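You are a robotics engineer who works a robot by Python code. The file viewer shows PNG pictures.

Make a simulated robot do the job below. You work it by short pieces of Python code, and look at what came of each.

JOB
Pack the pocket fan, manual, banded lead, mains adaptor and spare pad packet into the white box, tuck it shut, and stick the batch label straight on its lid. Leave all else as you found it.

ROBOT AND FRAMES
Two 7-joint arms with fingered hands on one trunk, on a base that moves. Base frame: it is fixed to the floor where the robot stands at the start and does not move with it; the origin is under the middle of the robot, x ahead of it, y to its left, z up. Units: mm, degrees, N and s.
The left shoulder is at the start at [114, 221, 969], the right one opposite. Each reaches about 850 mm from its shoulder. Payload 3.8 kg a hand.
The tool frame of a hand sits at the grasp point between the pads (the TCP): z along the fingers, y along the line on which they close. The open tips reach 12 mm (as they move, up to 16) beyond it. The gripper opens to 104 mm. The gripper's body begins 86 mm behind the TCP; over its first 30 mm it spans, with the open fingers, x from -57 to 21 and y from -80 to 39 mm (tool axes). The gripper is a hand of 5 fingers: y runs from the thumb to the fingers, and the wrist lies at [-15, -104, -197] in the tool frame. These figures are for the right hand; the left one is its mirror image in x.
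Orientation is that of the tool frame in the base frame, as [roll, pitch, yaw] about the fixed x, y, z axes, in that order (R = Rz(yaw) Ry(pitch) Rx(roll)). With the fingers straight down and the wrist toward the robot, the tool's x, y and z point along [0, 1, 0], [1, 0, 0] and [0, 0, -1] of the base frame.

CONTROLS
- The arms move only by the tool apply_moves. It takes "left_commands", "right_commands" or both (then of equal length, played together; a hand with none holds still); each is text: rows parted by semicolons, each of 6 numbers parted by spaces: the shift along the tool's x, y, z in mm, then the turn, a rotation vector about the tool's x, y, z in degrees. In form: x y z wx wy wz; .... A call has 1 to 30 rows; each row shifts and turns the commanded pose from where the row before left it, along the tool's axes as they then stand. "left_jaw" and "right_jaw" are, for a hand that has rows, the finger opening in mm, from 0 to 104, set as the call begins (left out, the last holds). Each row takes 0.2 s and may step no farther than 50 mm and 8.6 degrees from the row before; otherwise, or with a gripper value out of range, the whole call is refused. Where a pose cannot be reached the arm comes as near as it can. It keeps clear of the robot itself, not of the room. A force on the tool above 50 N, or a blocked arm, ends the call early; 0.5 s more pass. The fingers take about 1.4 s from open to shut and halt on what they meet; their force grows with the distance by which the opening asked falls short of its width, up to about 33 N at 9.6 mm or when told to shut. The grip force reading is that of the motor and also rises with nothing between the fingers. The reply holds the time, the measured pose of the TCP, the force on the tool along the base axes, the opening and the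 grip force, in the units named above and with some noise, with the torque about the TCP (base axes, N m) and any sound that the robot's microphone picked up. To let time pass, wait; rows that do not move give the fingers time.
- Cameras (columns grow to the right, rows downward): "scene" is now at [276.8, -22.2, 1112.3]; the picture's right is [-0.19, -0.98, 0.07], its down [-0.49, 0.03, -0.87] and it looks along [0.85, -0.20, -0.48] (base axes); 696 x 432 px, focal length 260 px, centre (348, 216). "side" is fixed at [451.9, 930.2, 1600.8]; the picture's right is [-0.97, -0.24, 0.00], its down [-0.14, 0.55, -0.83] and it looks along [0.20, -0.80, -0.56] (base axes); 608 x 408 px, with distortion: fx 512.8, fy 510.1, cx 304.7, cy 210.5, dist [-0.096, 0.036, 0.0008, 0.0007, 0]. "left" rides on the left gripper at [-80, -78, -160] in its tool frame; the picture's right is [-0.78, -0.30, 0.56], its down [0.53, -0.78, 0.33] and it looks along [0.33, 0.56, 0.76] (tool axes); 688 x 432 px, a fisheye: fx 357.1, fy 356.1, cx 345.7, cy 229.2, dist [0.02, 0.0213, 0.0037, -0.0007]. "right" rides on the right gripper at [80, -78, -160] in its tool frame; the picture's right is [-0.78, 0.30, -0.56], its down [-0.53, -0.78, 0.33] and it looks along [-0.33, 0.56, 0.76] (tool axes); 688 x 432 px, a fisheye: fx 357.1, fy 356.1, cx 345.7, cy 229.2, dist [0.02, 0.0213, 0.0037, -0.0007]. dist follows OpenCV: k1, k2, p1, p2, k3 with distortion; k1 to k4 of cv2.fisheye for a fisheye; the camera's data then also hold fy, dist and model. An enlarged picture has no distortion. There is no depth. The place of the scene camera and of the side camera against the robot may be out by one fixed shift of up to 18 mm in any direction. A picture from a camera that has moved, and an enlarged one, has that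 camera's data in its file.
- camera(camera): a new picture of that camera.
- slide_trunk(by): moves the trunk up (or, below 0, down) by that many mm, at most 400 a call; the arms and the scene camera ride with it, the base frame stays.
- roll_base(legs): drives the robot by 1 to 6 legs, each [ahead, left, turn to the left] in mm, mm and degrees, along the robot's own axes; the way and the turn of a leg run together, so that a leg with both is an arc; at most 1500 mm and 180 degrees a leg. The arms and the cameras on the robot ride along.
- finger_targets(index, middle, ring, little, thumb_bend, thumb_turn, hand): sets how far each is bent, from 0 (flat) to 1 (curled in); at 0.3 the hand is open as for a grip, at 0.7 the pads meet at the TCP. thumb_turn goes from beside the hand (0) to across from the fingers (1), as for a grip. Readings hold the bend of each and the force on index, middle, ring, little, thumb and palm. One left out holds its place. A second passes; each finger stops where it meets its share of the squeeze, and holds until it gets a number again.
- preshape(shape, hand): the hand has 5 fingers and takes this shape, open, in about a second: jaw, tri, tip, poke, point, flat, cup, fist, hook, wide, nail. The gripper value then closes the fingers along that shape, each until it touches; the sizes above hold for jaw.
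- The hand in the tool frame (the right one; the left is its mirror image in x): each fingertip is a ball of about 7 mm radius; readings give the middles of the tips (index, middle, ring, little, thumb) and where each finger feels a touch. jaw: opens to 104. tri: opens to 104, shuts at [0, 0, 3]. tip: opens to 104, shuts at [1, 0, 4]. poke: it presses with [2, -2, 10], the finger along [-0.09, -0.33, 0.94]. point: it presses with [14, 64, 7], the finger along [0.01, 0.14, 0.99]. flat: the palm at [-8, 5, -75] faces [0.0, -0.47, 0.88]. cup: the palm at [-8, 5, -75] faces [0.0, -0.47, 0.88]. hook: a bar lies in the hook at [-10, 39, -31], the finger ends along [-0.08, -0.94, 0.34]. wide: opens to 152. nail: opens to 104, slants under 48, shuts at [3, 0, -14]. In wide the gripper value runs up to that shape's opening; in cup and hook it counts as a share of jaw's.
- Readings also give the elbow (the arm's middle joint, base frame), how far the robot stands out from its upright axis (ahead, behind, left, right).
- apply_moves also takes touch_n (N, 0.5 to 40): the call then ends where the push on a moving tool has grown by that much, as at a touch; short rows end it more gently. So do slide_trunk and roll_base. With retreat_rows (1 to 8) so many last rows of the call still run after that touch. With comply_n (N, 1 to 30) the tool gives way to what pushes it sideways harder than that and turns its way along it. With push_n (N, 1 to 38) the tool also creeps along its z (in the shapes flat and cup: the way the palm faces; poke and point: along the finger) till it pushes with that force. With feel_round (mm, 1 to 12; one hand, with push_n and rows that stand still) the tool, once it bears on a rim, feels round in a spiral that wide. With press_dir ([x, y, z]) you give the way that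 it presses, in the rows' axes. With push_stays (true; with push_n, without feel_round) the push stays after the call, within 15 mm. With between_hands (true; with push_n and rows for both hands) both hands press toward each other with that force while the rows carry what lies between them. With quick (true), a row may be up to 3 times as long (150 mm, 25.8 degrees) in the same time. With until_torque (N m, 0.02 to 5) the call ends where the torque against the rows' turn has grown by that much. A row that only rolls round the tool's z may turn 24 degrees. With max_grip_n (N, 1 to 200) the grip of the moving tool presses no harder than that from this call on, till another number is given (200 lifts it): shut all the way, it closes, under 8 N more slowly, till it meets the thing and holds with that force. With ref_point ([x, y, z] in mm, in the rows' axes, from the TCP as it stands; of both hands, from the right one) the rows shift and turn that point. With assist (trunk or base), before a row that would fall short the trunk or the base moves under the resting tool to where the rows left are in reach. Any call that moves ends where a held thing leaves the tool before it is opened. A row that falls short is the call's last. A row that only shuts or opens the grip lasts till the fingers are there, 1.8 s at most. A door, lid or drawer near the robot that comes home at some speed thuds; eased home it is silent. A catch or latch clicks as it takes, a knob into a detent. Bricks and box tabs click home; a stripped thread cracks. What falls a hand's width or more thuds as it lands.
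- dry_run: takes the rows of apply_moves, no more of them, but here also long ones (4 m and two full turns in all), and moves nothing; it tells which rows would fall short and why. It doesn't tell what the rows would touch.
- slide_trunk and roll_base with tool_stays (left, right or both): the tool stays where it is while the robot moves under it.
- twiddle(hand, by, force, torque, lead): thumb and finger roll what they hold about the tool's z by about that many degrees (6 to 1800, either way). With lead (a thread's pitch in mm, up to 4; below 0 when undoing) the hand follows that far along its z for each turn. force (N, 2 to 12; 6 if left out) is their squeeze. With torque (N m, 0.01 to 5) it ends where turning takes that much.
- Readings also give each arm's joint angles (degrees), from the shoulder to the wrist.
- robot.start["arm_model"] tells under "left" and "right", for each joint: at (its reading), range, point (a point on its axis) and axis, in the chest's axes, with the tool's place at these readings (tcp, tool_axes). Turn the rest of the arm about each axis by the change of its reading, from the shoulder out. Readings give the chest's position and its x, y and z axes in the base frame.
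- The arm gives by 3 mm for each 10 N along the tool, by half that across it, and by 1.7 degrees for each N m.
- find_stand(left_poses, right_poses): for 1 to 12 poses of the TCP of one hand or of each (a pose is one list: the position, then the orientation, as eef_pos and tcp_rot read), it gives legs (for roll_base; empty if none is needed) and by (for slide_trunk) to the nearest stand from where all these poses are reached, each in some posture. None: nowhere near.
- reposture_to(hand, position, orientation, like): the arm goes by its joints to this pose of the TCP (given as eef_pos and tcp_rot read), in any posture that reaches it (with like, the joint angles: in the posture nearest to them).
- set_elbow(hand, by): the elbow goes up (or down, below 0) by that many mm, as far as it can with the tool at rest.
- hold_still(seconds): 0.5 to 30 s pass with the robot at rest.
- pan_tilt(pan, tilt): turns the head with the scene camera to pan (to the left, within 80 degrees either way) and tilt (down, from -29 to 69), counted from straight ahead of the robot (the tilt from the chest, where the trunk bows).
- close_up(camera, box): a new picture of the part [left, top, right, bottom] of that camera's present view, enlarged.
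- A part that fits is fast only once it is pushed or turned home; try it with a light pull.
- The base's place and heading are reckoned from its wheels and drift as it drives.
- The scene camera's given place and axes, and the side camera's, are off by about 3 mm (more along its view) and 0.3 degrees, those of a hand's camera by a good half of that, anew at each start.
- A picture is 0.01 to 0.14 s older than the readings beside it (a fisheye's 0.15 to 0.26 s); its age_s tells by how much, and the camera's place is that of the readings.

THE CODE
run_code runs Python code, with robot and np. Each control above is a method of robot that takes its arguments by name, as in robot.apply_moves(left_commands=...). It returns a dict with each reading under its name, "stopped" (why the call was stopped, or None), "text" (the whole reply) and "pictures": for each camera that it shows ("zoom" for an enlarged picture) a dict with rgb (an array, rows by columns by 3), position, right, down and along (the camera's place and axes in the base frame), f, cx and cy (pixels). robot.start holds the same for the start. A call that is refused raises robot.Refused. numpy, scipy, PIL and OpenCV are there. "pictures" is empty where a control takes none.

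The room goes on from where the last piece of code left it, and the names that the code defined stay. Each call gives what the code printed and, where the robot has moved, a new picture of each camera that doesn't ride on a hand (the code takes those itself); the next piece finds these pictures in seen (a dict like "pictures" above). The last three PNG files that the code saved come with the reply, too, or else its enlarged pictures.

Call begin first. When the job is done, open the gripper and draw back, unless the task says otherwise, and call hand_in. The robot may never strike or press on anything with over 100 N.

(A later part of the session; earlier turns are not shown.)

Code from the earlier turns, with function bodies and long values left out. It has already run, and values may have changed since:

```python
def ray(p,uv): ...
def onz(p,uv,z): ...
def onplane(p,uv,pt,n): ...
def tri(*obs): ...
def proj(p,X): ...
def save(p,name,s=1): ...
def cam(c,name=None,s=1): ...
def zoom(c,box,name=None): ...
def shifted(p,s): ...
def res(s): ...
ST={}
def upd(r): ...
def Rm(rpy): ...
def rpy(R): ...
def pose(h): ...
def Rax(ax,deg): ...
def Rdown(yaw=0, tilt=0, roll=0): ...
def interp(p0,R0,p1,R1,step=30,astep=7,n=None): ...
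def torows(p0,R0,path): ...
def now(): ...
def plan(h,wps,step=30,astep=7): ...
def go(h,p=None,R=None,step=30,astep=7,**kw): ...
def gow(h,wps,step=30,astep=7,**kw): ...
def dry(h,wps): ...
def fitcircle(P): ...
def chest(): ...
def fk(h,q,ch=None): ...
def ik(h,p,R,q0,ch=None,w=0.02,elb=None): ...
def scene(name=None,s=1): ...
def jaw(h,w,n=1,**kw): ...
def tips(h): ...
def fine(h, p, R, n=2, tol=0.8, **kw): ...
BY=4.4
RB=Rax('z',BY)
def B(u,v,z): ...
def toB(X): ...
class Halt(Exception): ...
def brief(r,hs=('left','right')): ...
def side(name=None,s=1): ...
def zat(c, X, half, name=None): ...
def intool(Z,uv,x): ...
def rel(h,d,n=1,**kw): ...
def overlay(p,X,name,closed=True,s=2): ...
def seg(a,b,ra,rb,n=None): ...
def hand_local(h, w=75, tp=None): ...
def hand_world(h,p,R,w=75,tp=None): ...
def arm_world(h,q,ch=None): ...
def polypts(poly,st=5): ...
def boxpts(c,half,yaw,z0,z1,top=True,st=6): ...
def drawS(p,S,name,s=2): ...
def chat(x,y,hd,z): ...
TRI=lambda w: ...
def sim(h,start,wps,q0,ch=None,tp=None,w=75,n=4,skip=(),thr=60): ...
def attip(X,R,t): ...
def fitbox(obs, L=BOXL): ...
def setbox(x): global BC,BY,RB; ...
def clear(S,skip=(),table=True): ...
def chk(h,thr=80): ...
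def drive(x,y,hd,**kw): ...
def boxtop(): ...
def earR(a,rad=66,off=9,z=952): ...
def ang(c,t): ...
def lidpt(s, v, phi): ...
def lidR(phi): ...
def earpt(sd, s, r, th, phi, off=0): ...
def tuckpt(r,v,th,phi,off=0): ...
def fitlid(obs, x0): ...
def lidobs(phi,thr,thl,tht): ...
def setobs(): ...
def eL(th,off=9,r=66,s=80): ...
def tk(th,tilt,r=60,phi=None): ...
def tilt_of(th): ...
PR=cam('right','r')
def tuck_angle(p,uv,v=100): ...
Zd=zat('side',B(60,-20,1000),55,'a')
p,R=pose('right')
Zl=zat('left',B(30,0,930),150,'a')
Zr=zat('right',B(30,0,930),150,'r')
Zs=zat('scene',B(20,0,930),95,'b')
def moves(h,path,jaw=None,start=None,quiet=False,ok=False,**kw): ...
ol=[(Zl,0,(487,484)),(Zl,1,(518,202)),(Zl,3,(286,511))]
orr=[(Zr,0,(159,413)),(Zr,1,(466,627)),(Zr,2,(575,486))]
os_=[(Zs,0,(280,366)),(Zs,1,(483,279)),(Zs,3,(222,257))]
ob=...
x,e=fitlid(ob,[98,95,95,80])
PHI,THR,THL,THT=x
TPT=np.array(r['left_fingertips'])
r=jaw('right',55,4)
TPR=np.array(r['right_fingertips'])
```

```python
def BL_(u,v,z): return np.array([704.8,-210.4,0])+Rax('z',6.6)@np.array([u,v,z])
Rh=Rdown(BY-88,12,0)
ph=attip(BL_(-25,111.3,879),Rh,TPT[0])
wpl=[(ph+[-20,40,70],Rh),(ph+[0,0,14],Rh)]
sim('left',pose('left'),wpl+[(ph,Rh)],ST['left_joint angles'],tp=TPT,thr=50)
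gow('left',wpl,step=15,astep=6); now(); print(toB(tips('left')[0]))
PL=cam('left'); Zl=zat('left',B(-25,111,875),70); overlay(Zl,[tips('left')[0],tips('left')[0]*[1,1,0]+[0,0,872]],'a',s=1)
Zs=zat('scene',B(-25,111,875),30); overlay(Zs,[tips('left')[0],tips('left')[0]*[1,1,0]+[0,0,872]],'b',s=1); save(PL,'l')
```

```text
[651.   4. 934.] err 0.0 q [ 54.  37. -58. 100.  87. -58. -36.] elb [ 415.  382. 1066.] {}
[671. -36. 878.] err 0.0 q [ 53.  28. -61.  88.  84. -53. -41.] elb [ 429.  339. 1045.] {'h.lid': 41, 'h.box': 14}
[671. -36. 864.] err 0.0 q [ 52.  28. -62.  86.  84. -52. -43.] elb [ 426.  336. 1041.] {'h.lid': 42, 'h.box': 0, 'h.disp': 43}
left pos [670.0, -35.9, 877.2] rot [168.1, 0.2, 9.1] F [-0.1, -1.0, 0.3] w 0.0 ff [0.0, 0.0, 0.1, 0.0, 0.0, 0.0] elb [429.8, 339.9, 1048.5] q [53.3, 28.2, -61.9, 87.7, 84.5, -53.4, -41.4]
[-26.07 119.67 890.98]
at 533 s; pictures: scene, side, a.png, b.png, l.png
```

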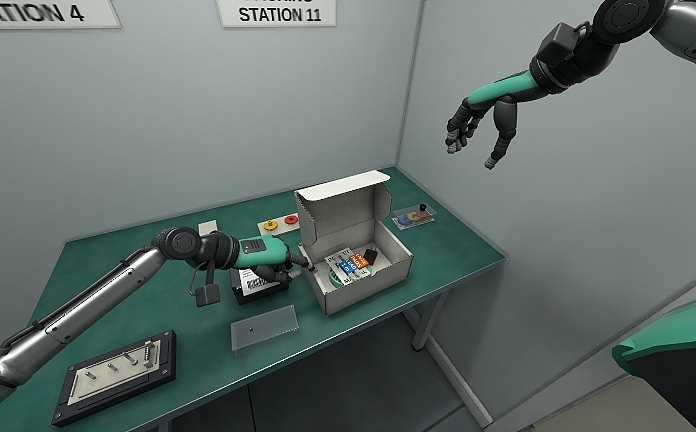

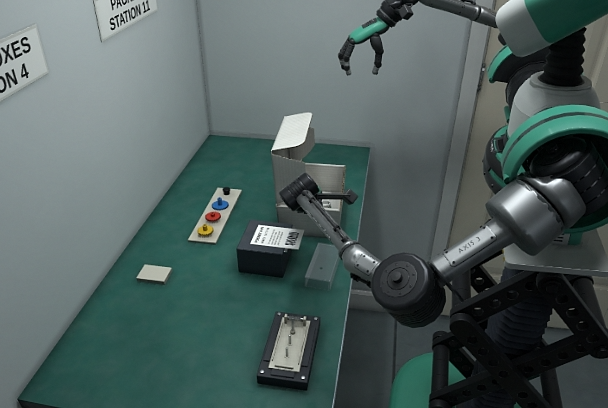

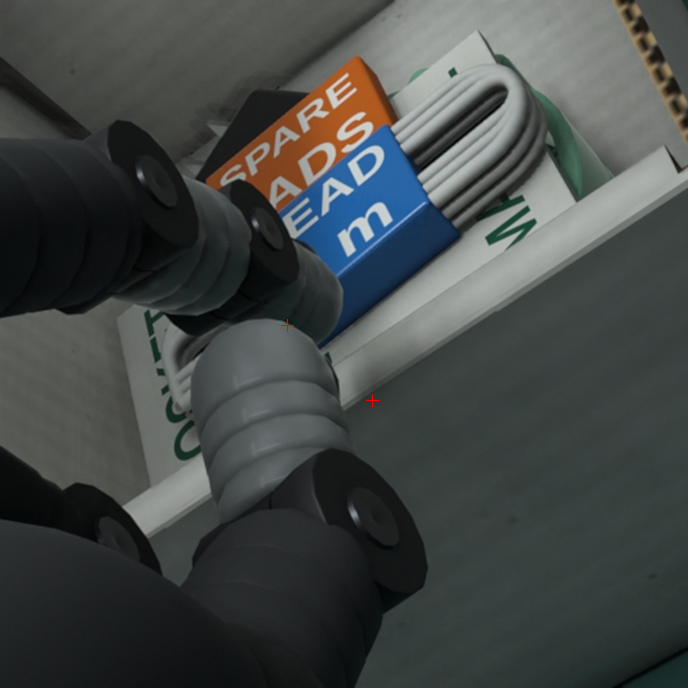

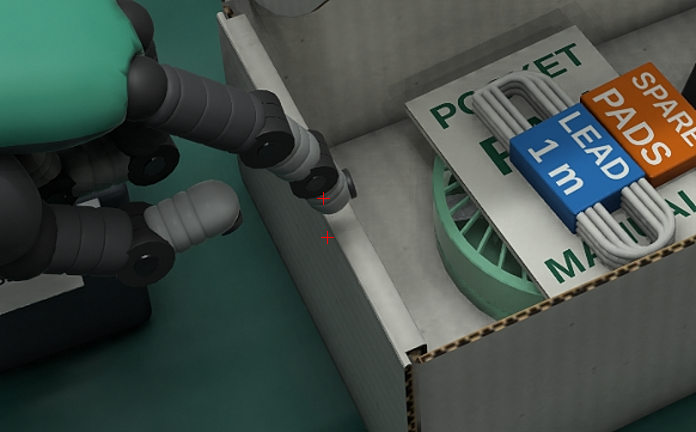

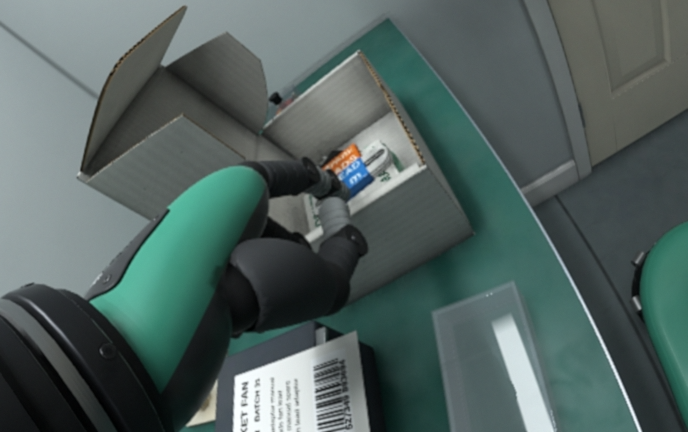

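```python
print(ST['left_fingertips'],ST['left_bend'])
X,e=tri((Zl,(301,296)),(Zs,(331,196))); print(toB(X),e)
print('rim L',[toB(onz(Zl,uv,872)) for uv in [(400,375),(385,335),(620,215),(600,190)]])
print('rim S',[toB(onz(Zs,uv,872)) for uv in [(345,260),(362,255)]])
print(toB(onz(Zl,(301,296),891)))
```

```text
[[-14.3, 62.7, -0.1], [9.3, -7.0, -56.8], [24.5, -8.2, -63.0], [36.9, -9.8, -66.5], [-18.4, 31.5, -27.3]] [0.29, 1.0, 1.0, 1.0, 0.99, 0.87]
[-29.08 118.02 893.04] [1.0, 1.0]
rim L [array([-31.19, 118.58, 872.  ]), array([-30.56, 109.71, 872.  ]), array([-67.53, 116.04, 872.  ]), array([-66.45, 109.56, 872.  ])]
rim S [array([-36.2 , 117.92, 872.  ]), array([-36.86, 112.66, 872.  ])]
[-29.04 116.25 891.  ]
at 533 s; pictures: none, as the robot has not moved
```

```python
rel('left',RB@np.array([0,-3.3,0]),1)
r=rel('left',[0,0,-18],12,touch_n=2,ok=True); print(toB(tips('left')[0]))
def press(h,n,d=(0,0,-1),rows=4,**kw):
    R=pose(h)[1]
    r=upd(robot.apply_moves(**{h+'_commands':';'.join(['0 0 0 0 0 0']*rows)},push_n=n,press_dir=[float(x) for x in R.T@np.array(d,float)],**kw)); brief(r,h); return r
r=press('left',7,rows=8,push_stays=True); print(toB(tips('left')[0]),r.get('left_mean force'))
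Zl=zat('left',B(-25,111,875),70,'a'); Zs=zat('scene',B(-25,111,875),30,'b')
```

```text
left pos [671.0, -38.4, 876.5] rot [168.1, 0.2, 9.2] F [-0.9, 0.4, -1.2] w 0.0 ff [0.0, 0.1, 0.0, 0.0, 0.0, 0.0] elb [423.9, 339.8, 1045.1] q [53.4, 27.7, -62.0, 87.3, 84.2, -53.3, -41.1]
left pos [670.7, -39.4, 862.5] rot [168.0, 0.3, 9.1] F [-0.7, 0.0, 1.7] w 0.0 ff [2.1, 0.0, 0.0, 0.0, 0.0, 0.0] elb [425.4, 336.1, 1040.0] q [52.1, 27.0, -62.1, 85.8, 84.3, -52.2, -43.2]
  >> stopped in row 12 (left hand): the force on the tool changed by as much as was asked; the commanded pose now lies on the row's line, as far along as the tool got
[-26.09 113.76 875.71]
left pos [671.2, -39.7, 861.4] rot [167.1, 0.2, 9.2] F [-1.3, 1.6, 7.3] w 0.0 ff [7.7, 0.1, 0.0, 0.0, 0.0, 0.1] elb [422.1, 333.7, 1038.6] q [51.6, 26.9, -61.8, 85.2, 84.9, -51.6, -44.3]
[-25.89 111.9  875.83] [-0.35, 0.55, 5.09]
at 538 s; pictures: scene, side, a.png, b.png
```

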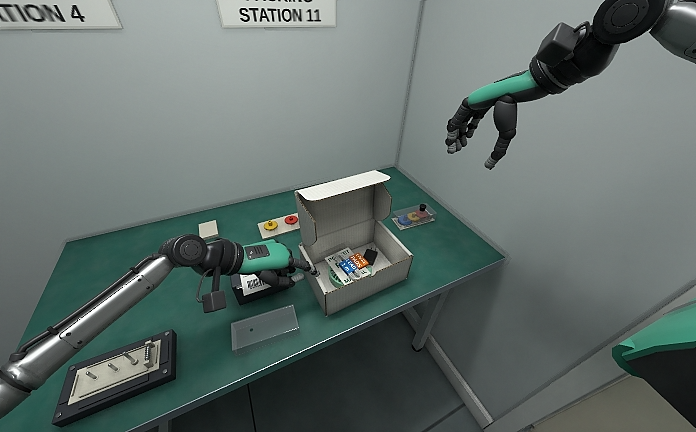

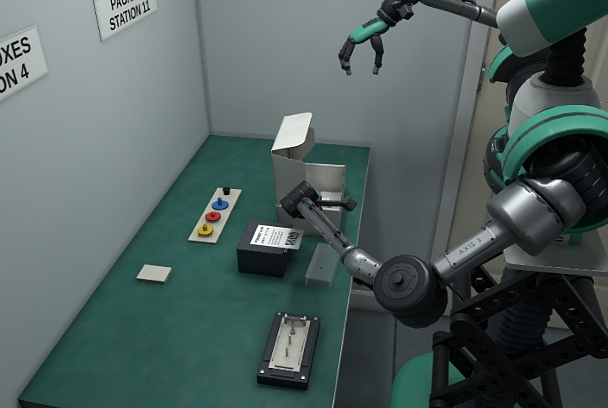

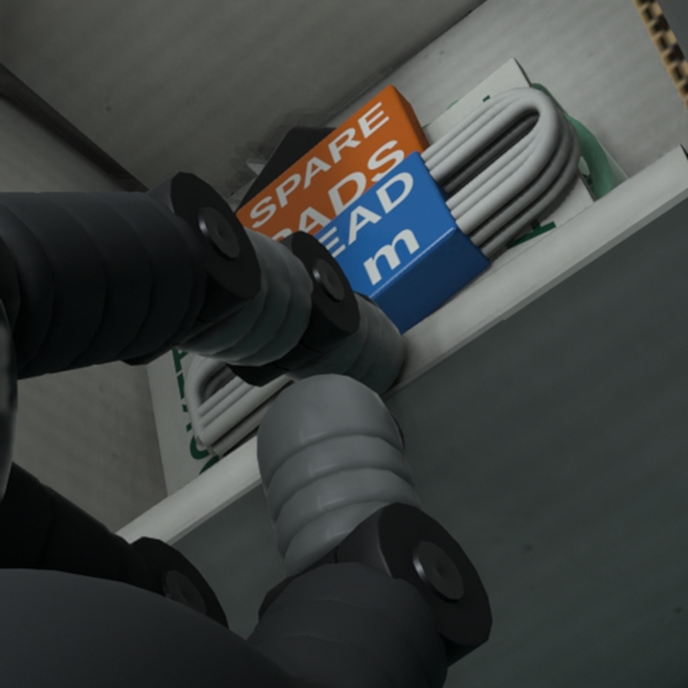

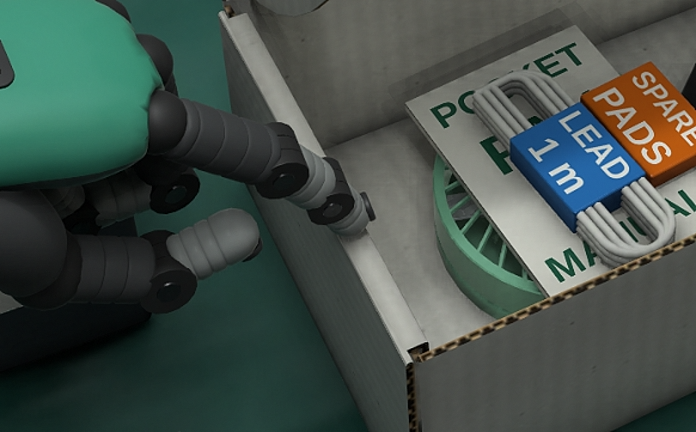

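```python
setbox([705.3,-210.4,6.9]); ZH=870.5
def L2W(s,v,n,phi): return B(*(lidR(phi)@np.array([s,v,n])+[75.5,0,ZH]))
FT=np.array([0,34.2,4.4]); TT=np.array([0,-35.4,3.1]); DD=np.linalg.norm(FT-TT)
def cg(phi,th,psi,back=0,gap=0):
    R=Rdown(BY,90-phi-psi,0); t=np.radians(th); ps=np.radians(psi)
    d=TT-FT; ys=np.array([-np.sin(ps),-np.cos(ps)]); zs=np.array([-np.cos(ps),np.sin(ps)])
    ds=d[1]*ys+d[2]*zs; Tn=-8.5-gap+ds[1]
    a=ds[0]-(8.5+Tn*np.cos(t))/np.sin(t)
    F=L2W(147.5-a,0,-8.5-gap,phi)
    return (attip(F,R,FT)-R[:,2]*back,R)
PHI=96.5
sched=lambda f:(f,np.interp(f,[50,80,96],[111,102,97]),np.interp(f,[30,96],[28,19]))
wp=[(cg(PHI,85,19,75,6)[0]+[-60,-30,0],Rdown(BY,-10,0)),cg(PHI,85,19,60,6),cg(PHI,97,19,0,3)]
sim('right',pose('right'),wp+[cg(*sched(f)) for f in (80,60,45,32,24)],ST['right_joint angles'],tp=TPR,thr=45,skip=('lid',))
dry('right',wp+[cg(*sched(f)) for f in (80,60,45,32,24)])
gow('right',wp[:2],step=25,astep=6); r=now(); print(r['left_mean force'])
zat('side',B(50,0,1000),70,'a'); cam('right','r');
```

```text
[ 753. -227. 1091.] err 0.0 q [ 79.  48. -54.  92.  65. -91.  29.] elb [ 434. -417. 1174.] {}
[ 807. -198. 1077.] err 0.0 q [ 90.  24. -60.  52.  65. -98.  16.] elb [ 500. -313. 1206.] {}
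[ 777. -202. 1013.] err 0.0 q [ 80.  33. -60.  68.  65. -94.  22.] elb [ 478. -352. 1163.] {}
[ 736. -207.  999.] err 0.0 q [ 69.  50. -57.  98.  60. -83.  34.] elb [ 418. -424. 1139.] {}
[ 699. -211.  970.] err 0.0 q [ 55.  66. -57. 120.  44. -64.  49.] elb [ 345. -474. 1137.] {}
[ 679. -214.  943.] err 0.0 q [ 43.  74. -59. 129.  18. -51.  68.] elb [ 303. -492. 1142.] {}
[ 667. -215.  919.] err 0.0 q [ 31.  76. -60. 130. -14. -46.  89.] elb [ 281. -496. 1136.] {'h.box': 19}
[ 661. -216.  902.] err 0.0 q [ 24.  75. -61. 128. -36. -47. 103.] elb [ 273. -493. 1123.] {'h.box': -1, 'h.in': 41}
every row is in reach
right fingertips at the last pose, as now bent (base frame): [[691.0, -206.0, 919.0], [693.0, -223.0, 919.0], [693.0, -240.0, 922.0], [689.0, -255.0, 933.0], [637.0, -219.0, 877.0]]
right pos [806.7, -196.4, 1073.8] rot [-154.4, -0.1, 96.9] F [0.5, -0.1, 0.0] w 53.9 ff [0.0, 0.1, 0.0, 0.1, 0.0, 0.0] elb [502.7, -307.4, 1197.7] q [87.4, 23.3, -55.4, 52.2, 61.1, -99.1, 15.2]
[-0.36, 0.67, 7.57]
at 542 s; pictures: scene, side, a.png, r.png
```

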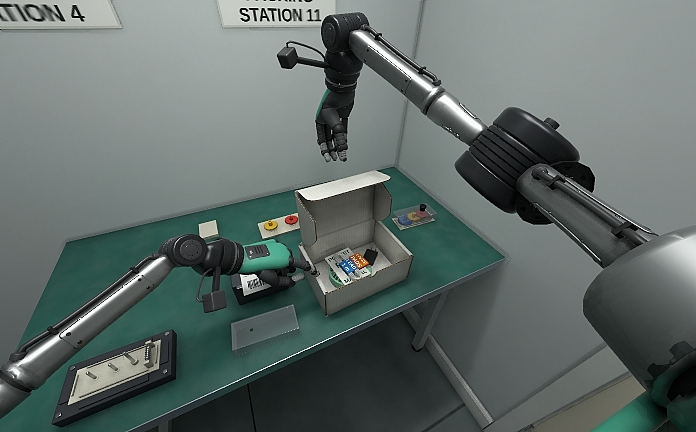

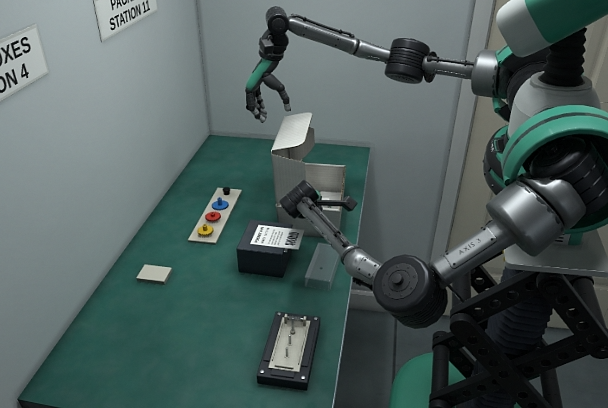

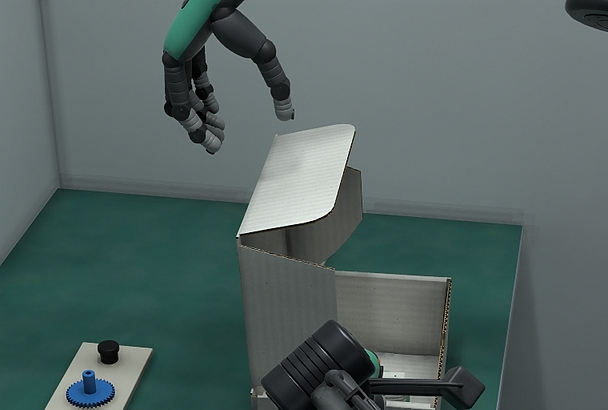

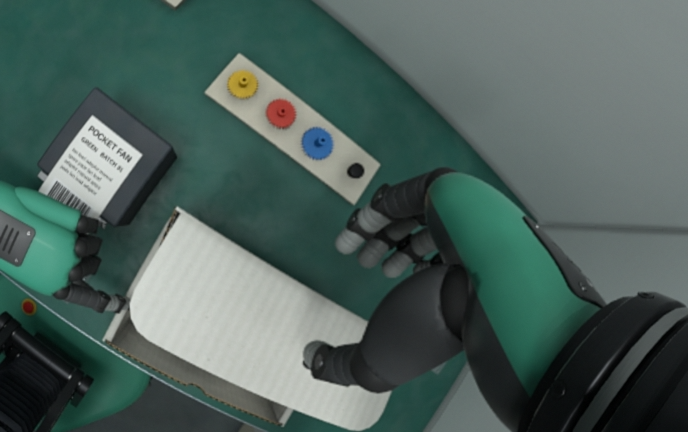

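```python
go('right',*wp[2],step=6,touch_n=5); r=now(); print(r['right_mean force'],r['right_finger forces'])
zat('side',B(50,0,1000),70,'a')
moves('right',[cg(*sched(f)) for f in np.arange(96,79,-2)],touch_n=6); r=now(); print(r['right_mean force'],r['right_finger forces'],r['left_mean force'])
moves('right',[cg(*sched(f)) for f in np.arange(78,63,-2)],touch_n=6); r=now(); print(r['right_mean force'],r['right_finger forces'],r['left_mean force'])
Zd=zat('side',B(10,0,950),70,'b'); PL=cam('left','l')
```

```text
right pos [777.4, -202.2, 1013.6] rot [-154.2, -0.2, 96.9] F [-0.9, -0.6, 0.2] w 54.8 ff [0.1, 0.0, 0.0, 0.1, 1.6, 0.0] elb [478.5, -348.5, 1156.4] q [77.9, 31.3, -56.4, 67.0, 62.5, -95.9, 21.0]
[-0.02, 0.33, 1.51] [0.0, 0.0, 0.0, 0.0, 1.4, 0.1]
right pos [736.5, -206.6, 999.9] rot [-169.1, 0.1, 96.7] F [0.4, 0.2, 2.6] w 56.4 ff [0.1, 0.2, 0.1, 0.0, 1.7, 0.1] elb [418.7, -417.9, 1128.0] q [65.3, 48.0, -52.5, 98.1, 57.8, -85.4, 33.3]
[0.18, 0.27, 1.66] [0.4, 0.3, 0.0, 0.0, 1.2, 0.0] [-0.34, 0.26, 7.65]
right pos [705.5, -210.5, 979.0] rot [177.1, 0.0, 96.9] F [-0.8, 1.0, 3.5] w 50.9 ff [0.8, 1.1, 0.2, 0.0, 1.9, 0.0] elb [358.4, -464.4, 1120.7] q [52.8, 61.4, -50.5, 117.1, 47.3, -69.8, 44.0]
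[-0.08, 0.45, 3.32] [0.7, 1.1, 0.1, 0.0, 2.0, 0.1] [-0.06, -0.37, 7.78]
at 552 s; pictures: scene, side, a.png, b.png, l.png
```

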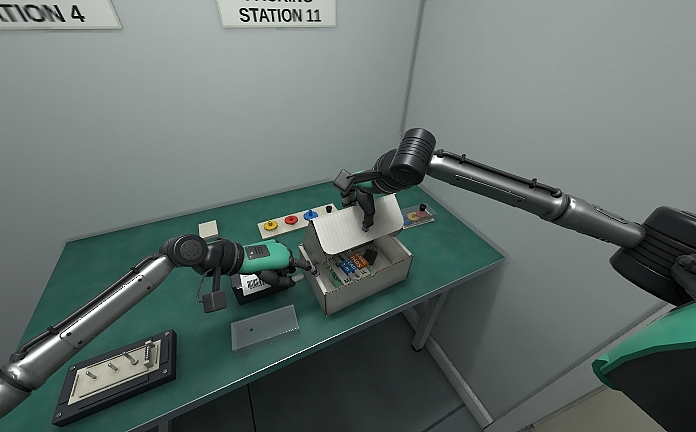

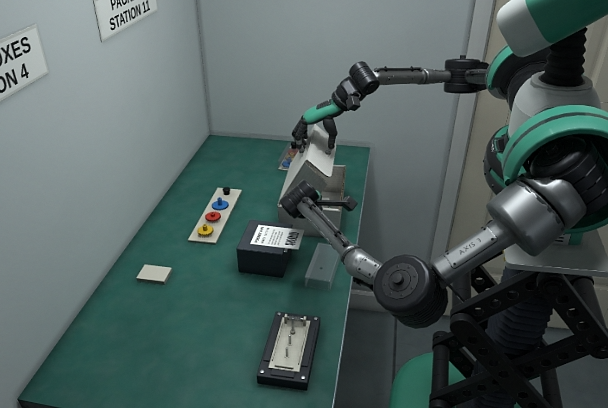

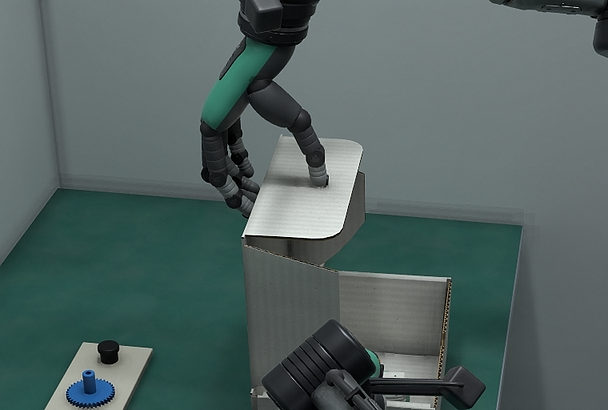

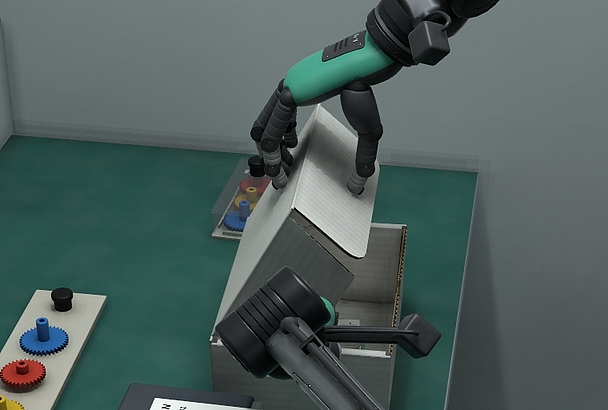

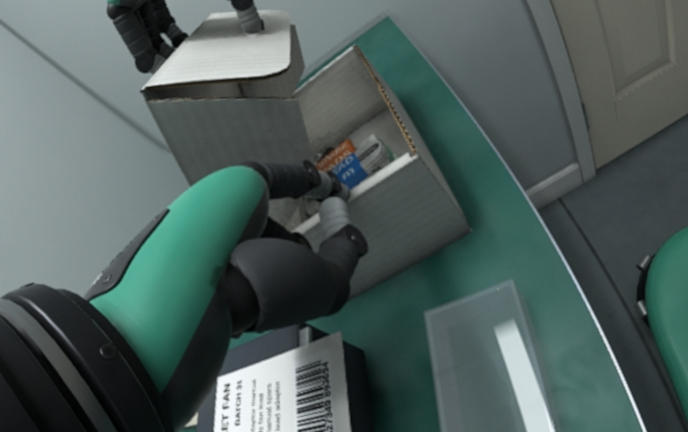

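```python
moves('right',[cg(*sched(f)) for f in np.arange(62,37,-2)],touch_n=6); r=now(); print(r['right_mean force'],r['right_finger forces'],r['left_mean force'],toB(tips('right')[[0,1,4]]))
Zd=zat('side',B(-30,0,910),45,'a'); Zl=zat('left',B(-50,0,905),90,'b'); Zs=zat('scene',B(-50,0,890),55,'c')
```

```text
right pos [670.4, -214.9, 930.4] rot [155.2, -0.1, 96.8] F [-0.6, -1.7, 1.4] w 52.0 ff [0.4, 1.0, 0.1, 0.0, 2.0, 0.0] elb [284.0, -493.7, 1131.3] q [28.9, 74.5, -51.0, 130.9, 2.2, -47.8, 76.1]
[-0.97, -0.5, 2.05] [0.5, 1.1, 0.3, 0.0, 1.7, 0.0] [-0.31, 0.19, 6.72] [[ -4.25   6.17 940.51]
 [ -3.44 -11.83 940.32]
 [-65.3    0.32 912.4 ]]
at 555 s; pictures: scene, side, a.png, b.png, c.png
```

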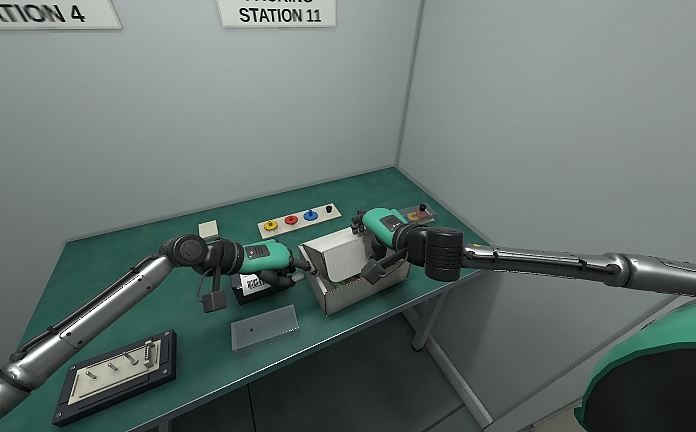

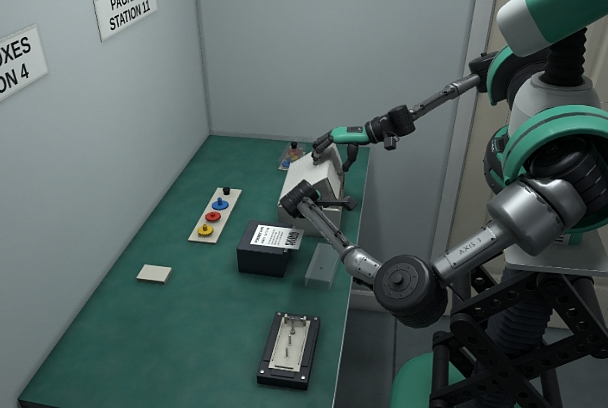

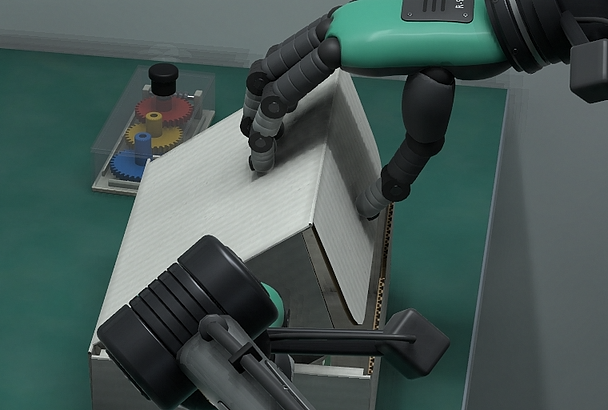

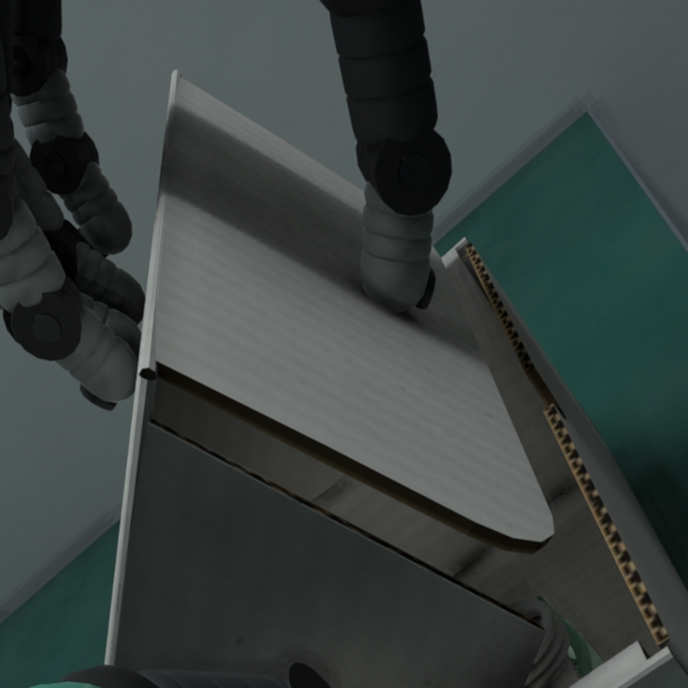

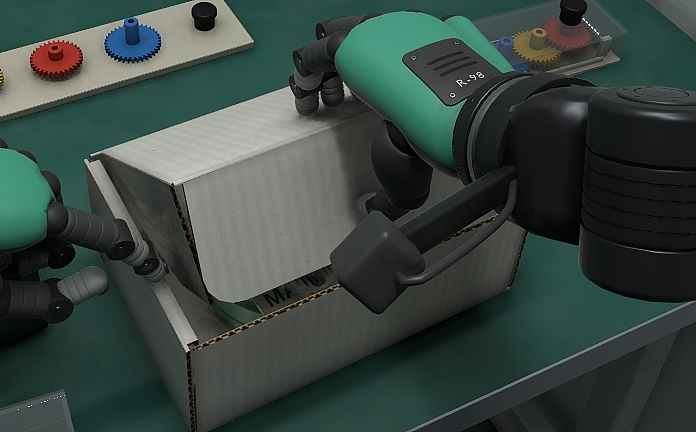

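```python
def onv(p,uv,v): return toB(onplane(p,uv,B(0,v,0),RB[:,1]))
for nm,p,tip,cr,wall,hg in [('L',Zl,(553,533),(152,372),(663,643),None),('S',Zs,(235,302),(170,185),(197,345),(90,157)),('D',Zd,(364,310),(311,226),(371,372),(92,352))]:
    t=onv(p,tip,86); c=onv(p,cr,104); w=onv(p,wall,108); print(nm,'tip',t,'crease',c,'wall',w, 'hinge',onv(p,hg,108) if hg else '')
    H=np.array([w[0]+150,0,w[2]]); print('   tip radius',np.hypot(*(t-H)[[0,2]]),'crease radius',np.hypot(*(c-H)[[0,2]]))
print('far',onv(Zl,(176,71),-104),onv(Zl,(466,245),-108))
```

```text
L tip [-71.8   86.   885.58] crease [-43.29 104.   957.7 ] wall [-78.11 108.   866.53] hinge 
   tip radius 144.94921845297074 crease radius 146.8996740289609
S tip [-74.94  86.   894.61] crease [-37.88 104.   957.19] wall [-74.04 108.   869.52] hinge [ 92.66 108.   856.76]
   tip radius 152.96878073291538 crease radius 143.68466513742973
D tip [-70.06  86.   897.37] crease [-40.75 104.   959.52] wall [-76.4  108.   871.29] hinge [ 79.29 108.   871.82]
   tip radius 146.00711111536253 crease radius 144.427670230837
far [ -43.01 -104.    958.48] [ -78.54 -108.    871.58]
at 555 s; pictures: none, as the robot has not moved
```

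```python
moves('right',[cg(38,t,27) for t in (112.5,114,116)],touch_n=6); r=now(); print(r['right_mean force'],r['right_finger forces'],r['left_mean force'])
moves('right',[cg(f,116,27.5) for f in (36.5,35,33.5,32)],touch_n=4); r=now(); print(r['right_mean force'],r['right_finger forces'],r['left_mean force'],toB(tips('right')[[0,1,4]]))
Zd=zat('side',B(-30,0,910),45,'a'); Zl=zat('left',B(-50,0,895),90,'b'); Zs=zat('scene',B(-50,0,890),55,'c')
```

```text
right pos [675.9, -213.7, 926.5] rot [155.3, -0.2, 96.8] F [-2.1, -0.8, 2.0] w 52.0 ff [0.1, 0.4, 0.0, 0.0, 2.9, 0.0] elb [287.2, -494.4, 1129.3] q [31.5, 73.5, -53.8, 129.3, 2.2, -47.4, 76.2]
[-2.08, -0.37, 2.02] [0.1, 0.4, 0.1, 0.0, 2.9, 0.1] [0.19, -0.03, 7.21]
right pos [670.1, -214.6, 917.9] rot [149.0, 0.2, 97.3] F [-1.0, 0.5, 2.3] w 51.5 ff [0.2, 0.5, 0.0, 0.0, 2.0, 0.0] elb [278.0, -495.6, 1125.6] q [24.6, 74.2, -53.3, 129.5, -15.1, -45.2, 87.4]
[-1.26, -0.25, 1.47] [0.2, 0.5, 0.1, 0.0, 2.1, 0.0] [0.18, 0.07, 7.47] [[ -6.48   6.5  931.65]
 [ -5.4  -11.   930.89]
 [-63.29   0.38 897.16]]
at 559 s; pictures: scene, side, a.png, b.png, c.png
```

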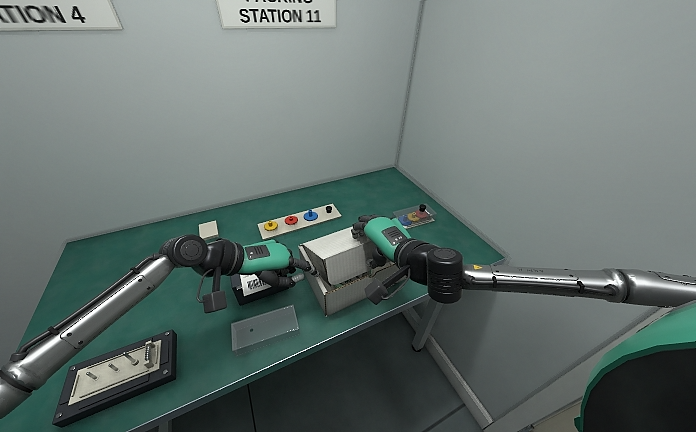

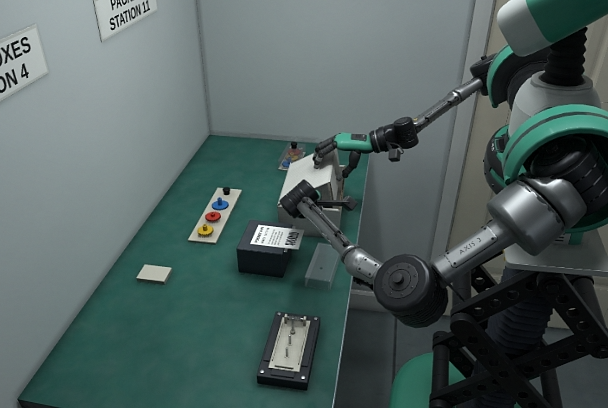

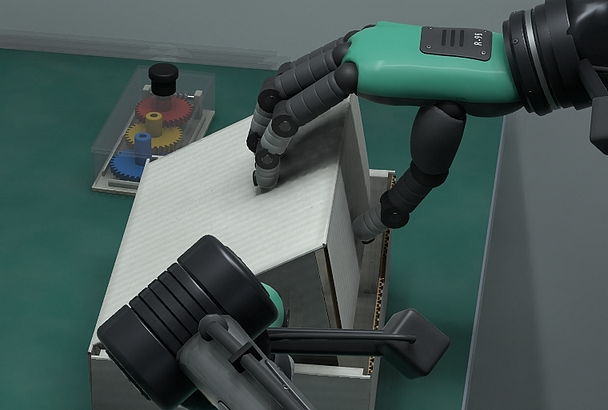

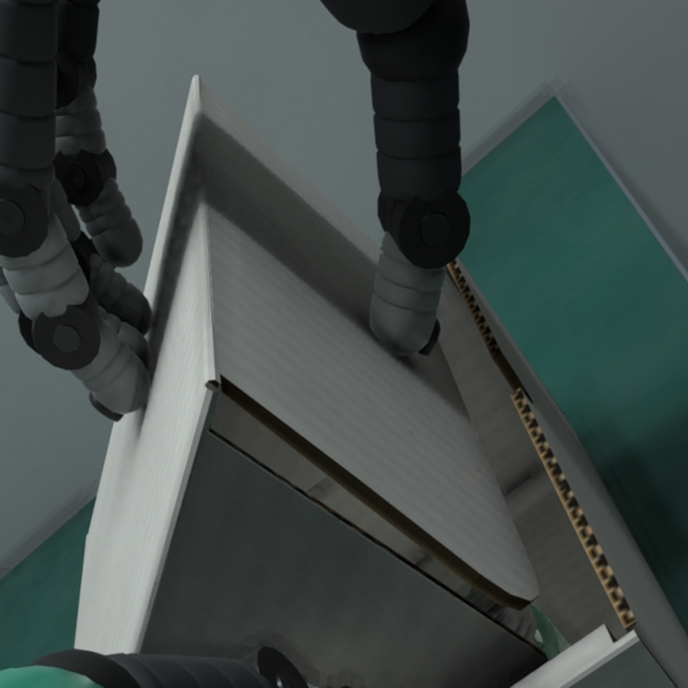

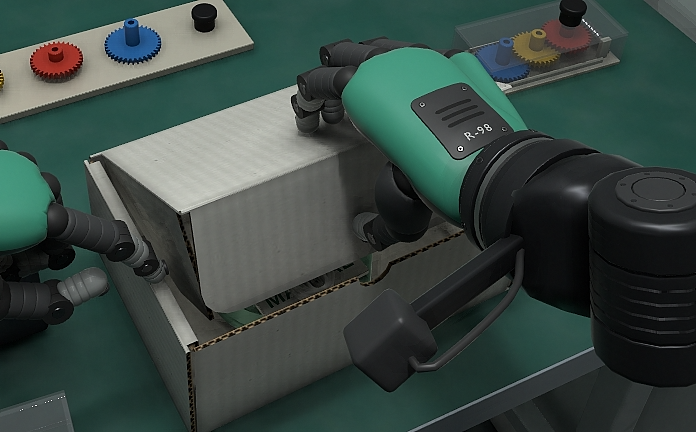

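```python
r=moves('right',[cg(f,t,p_) for f,t,p_ in ((30.5,116,28),(29,116,29),(27.5,115.5,30),(26,115,31),(24.5,114.5,32))],touch_n=4,ok=True); r=now(); print(r['right_mean force'],r['right_finger forces'],r['left_mean force'],toB(tips('right')[[0,1,4]]))
Zd=zat('side',B(-30,0,900),45,'a'); Zl=zat('left',B(-50,0,890),90,'b'); Zs=zat('scene',B(-50,0,890),55,'c')
```

```text
right pos [665.5, -215.6, 903.0] rot [146.4, 0.3, 96.9] F [-2.1, 0.0, 2.9] w 52.7 ff [1.1, 1.8, 0.1, 0.1, 1.9, 0.1] elb [272.4, -492.2, 1117.8] q [20.8, 72.7, -53.5, 127.9, -24.6, -45.4, 93.0]
[-1.86, -0.69, 2.45] [1.2, 1.7, 0.1, 0.0, 1.8, 0.0] [0.41, -0.47, 7.19] [[ -9.75   5.03 918.06]
 [-10.17 -11.47 917.26]
 [-68.69  -0.69 881.74]]
at 561 s; pictures: scene, side, a.png, b.png, c.png
```

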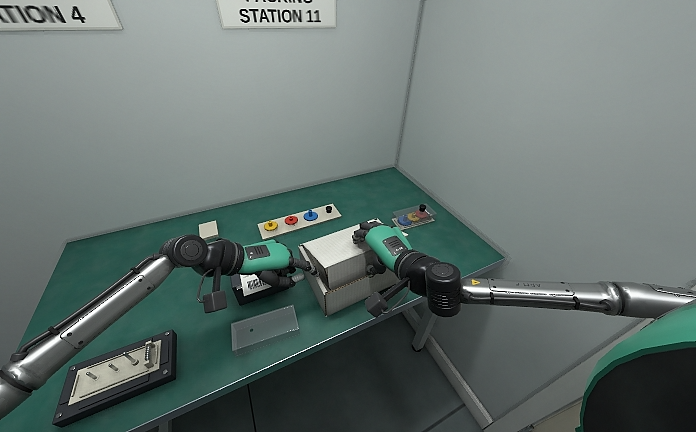

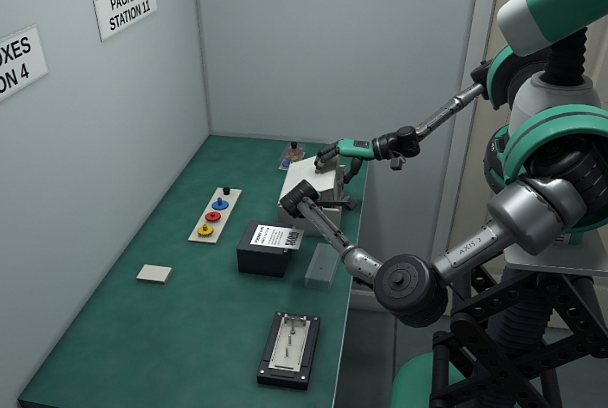

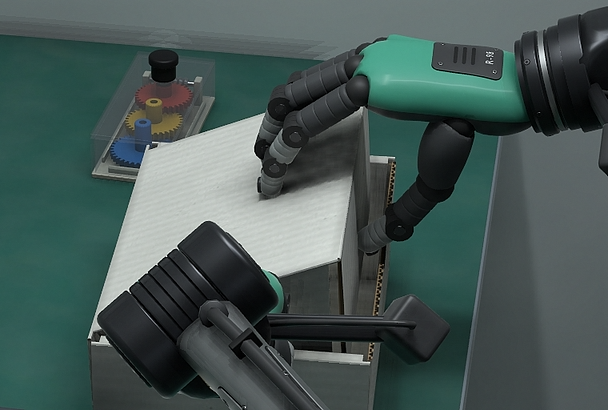

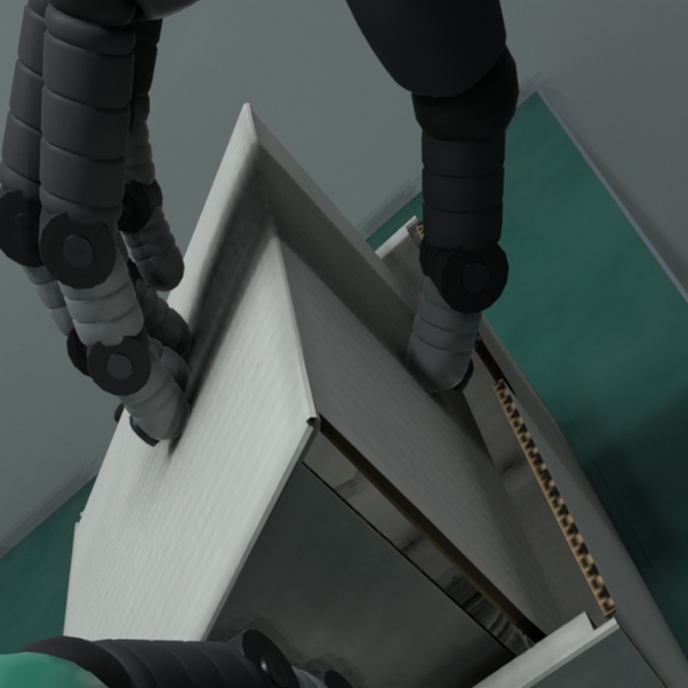

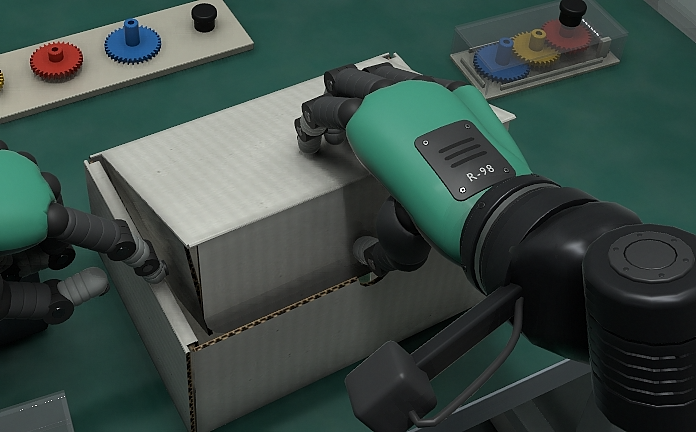

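```python
p,R=pose('right'); Fw=p+R@FT; lf=lidR(24.5).T@(toB(Fw)-[75.5,0,ZH]); print(lf)
def fp(phi,tilt,s=lf[0],n=lf[2]):
    R=Rdown(BY,tilt,0); return (attip(L2W(s,0,n,phi),R,FT),R)
moves('right',[fp(f,t) for f,t in zip(np.linspace(24.5,22.5,9),np.linspace(30,-2,9))],touch_n=6)
r=now(); print(r['right_mean force'],r['right_finger forces'],r['left_mean force'],toB(tips('right')[[0,1,4]]))
Zl=zat('left',B(-50,0,890),90,'a')
r=moves('right',[fp(f,-2) for f in np.arange(21,11,-1.5)],touch_n=6,ok=True)
r=now(); print(r['right_mean force'],r['right_finger forces'],r['left_mean force'],toB(tips('right')[[0,1,4]]))
Zl=zat('left',B(-50,0,890),90,'b'); Zs=zat('scene',B(-20,0,880),55,'c')
```

```text
[96.85 -0.37 -8.12]
right pos [662.9, -215.2, 918.0] rot [-178.3, -0.3, 96.7] F [0.9, -1.1, 0.5] w 55.3 ff [0.1, 0.9, 0.0, 0.0, 0.0, 0.0] elb [334.3, -473.5, 1121.4] q [45.7, 65.5, -53.3, 120.8, 44.7, -66.3, 47.8]
[1.1, -0.21, 0.93] [0.0, 1.2, 0.1, 0.0, 0.0, 0.0] [0.07, -0.5, 6.93] [[ -7.71   6.2  913.05]
 [ -8.14 -11.   913.07]
 [-78.14  -0.1  917.09]]
right pos [653.0, -215.4, 905.7] rot [-177.8, 0.0, 96.8] F [1.6, -0.4, 1.8] w 54.7 ff [0.0, 1.8, 0.1, 0.0, 0.0, 0.0] elb [328.8, -477.2, 1120.2] q [43.9, 66.3, -54.0, 121.8, 42.9, -65.2, 49.0]
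[1.03, -0.2, 1.81] [0.0, 1.6, 0.0, 0.0, 0.0, 0.0] [0.17, -0.34, 7.66] [[-17.68   7.47 900.16]
 [-18.77  -9.33 901.2 ]
 [-88.06   1.19 904.96]]
at 566 s; pictures: scene, side, a.png, b.png, c.png
```

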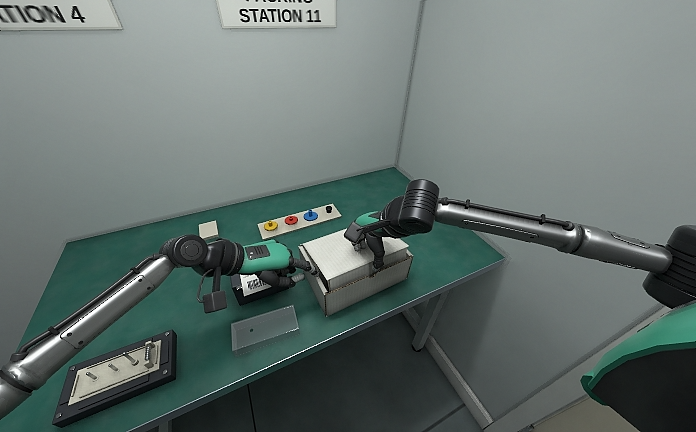

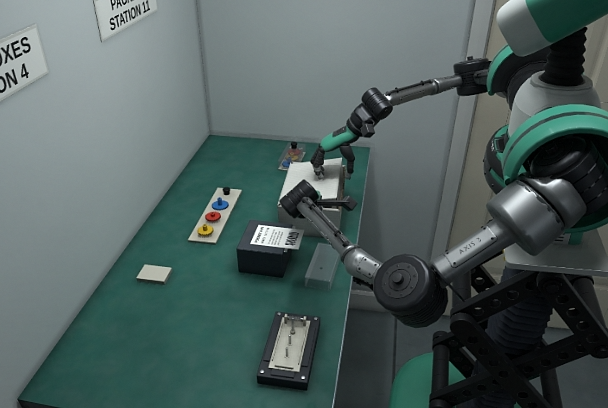

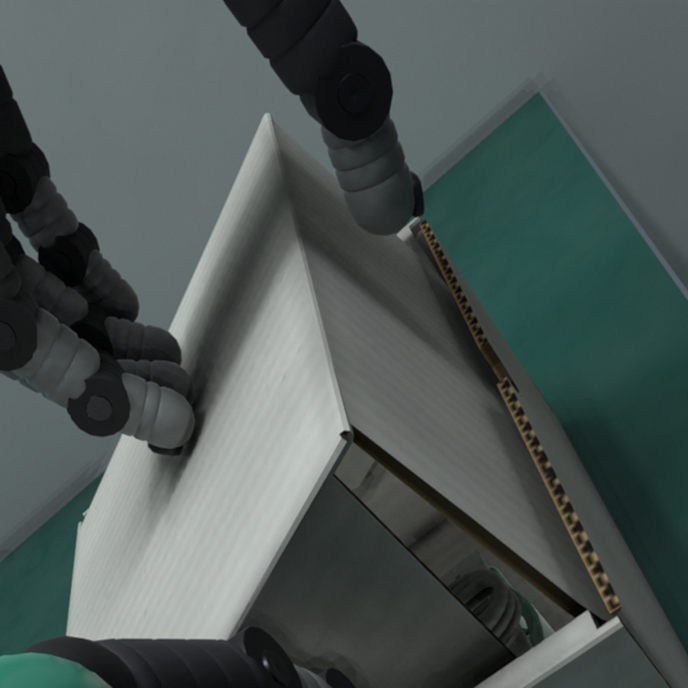

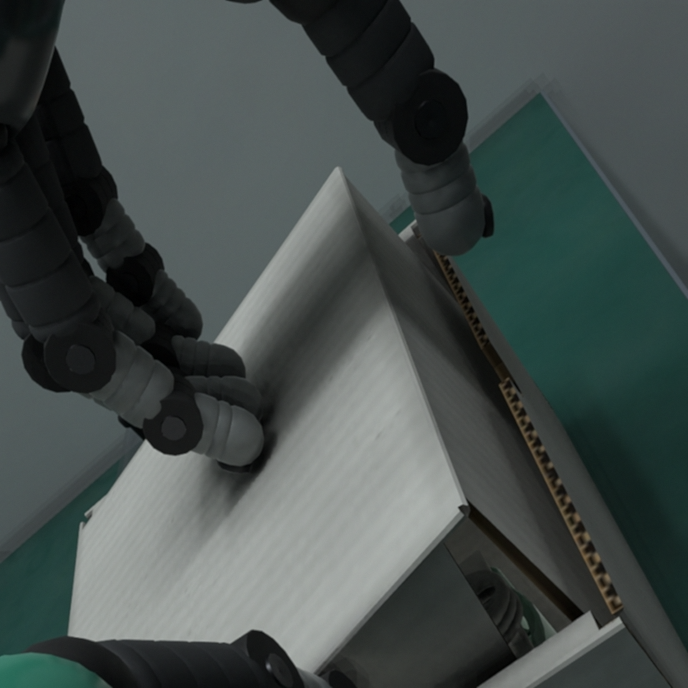

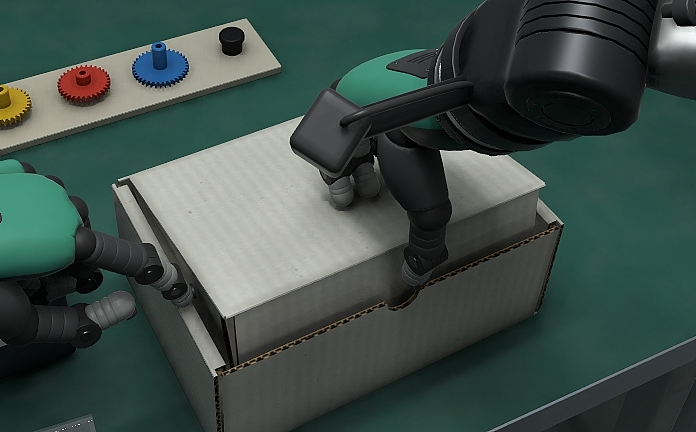

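```python
rel('left',RB@np.array([0,14,25]),4); rel('left',RB@np.array([-10,30,25]),3)
r=moves('right',[fp(f,-4) for f in np.arange(11,-3.1,-1)],touch_n=8,ok=True); print(r['text'][-300:])
r=now(); print(r['right_mean force'],r['right_finger forces'],toB(tips('right')[[0,1,4]]))
Zl=zat('left',B(-40,0,880),100,'b'); Zs=zat('scene',B(-20,0,870),55,'c')
```

```text
left pos [668.9, -26.3, 881.8] rot [168.0, 0.1, 9.4] F [-0.1, 0.2, 1.1] w 0.0 ff [0.0, 0.0, 0.0, 0.0, 0.1, 0.0] elb [425.6, 346.7, 1049.5] q [52.6, 29.7, -60.8, 89.3, 84.7, -53.8, -41.5]
left pos [657.3, 5.2, 907.5] rot [167.9, 0.1, 9.4] F [-0.6, -0.3, 0.4] w 0.0 ff [0.0, 0.0, 0.0, 0.1, 0.0, 0.1] elb [409.0, 375.2, 1058.8] q [51.9, 36.1, -58.3, 96.5, 86.8, -55.9, -40.0]
right pos [649.0, -217.7, 881.1] rot [-176.2, 0.1, 96.6] F [0.7, -0.5, 2.5] w 55.0 ff [2.5, 0.0, 0.1, 0.0, 0.0, 0.1] elb [327.2, -476.1, 1109.5] q [42.2, 65.1, -55.2, 119.8, 41.7, -64.2, 48.7]
f: [130.0, -200.0]
trunk travel left (down, up): [-289.0, 167.0]
robot x, y, heading: [189.8, 2.1, 0.6]
stands out: [531.0, 357.0, 451.0, 551.0]
chest position: [180.0, 0.7, 1217.0]
chest axes: [[0.9971, 0.012, -0.0751], [-0.0121, 0.9999, 0.0], [0.0751, 0.0009, 0.9972]]
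head pan, tilt: [-22.0, 36.0]
[0.46, 0.08, 1.58] [1.3, 0.0, 0.1, 0.0, 0.0, 0.0] [[-22.48   4.44 876.17]
 [-24.51 -12.65 876.61]
 [-92.63  -1.52 882.47]]
at 572 s; pictures: scene, side, b.png, c.png
```

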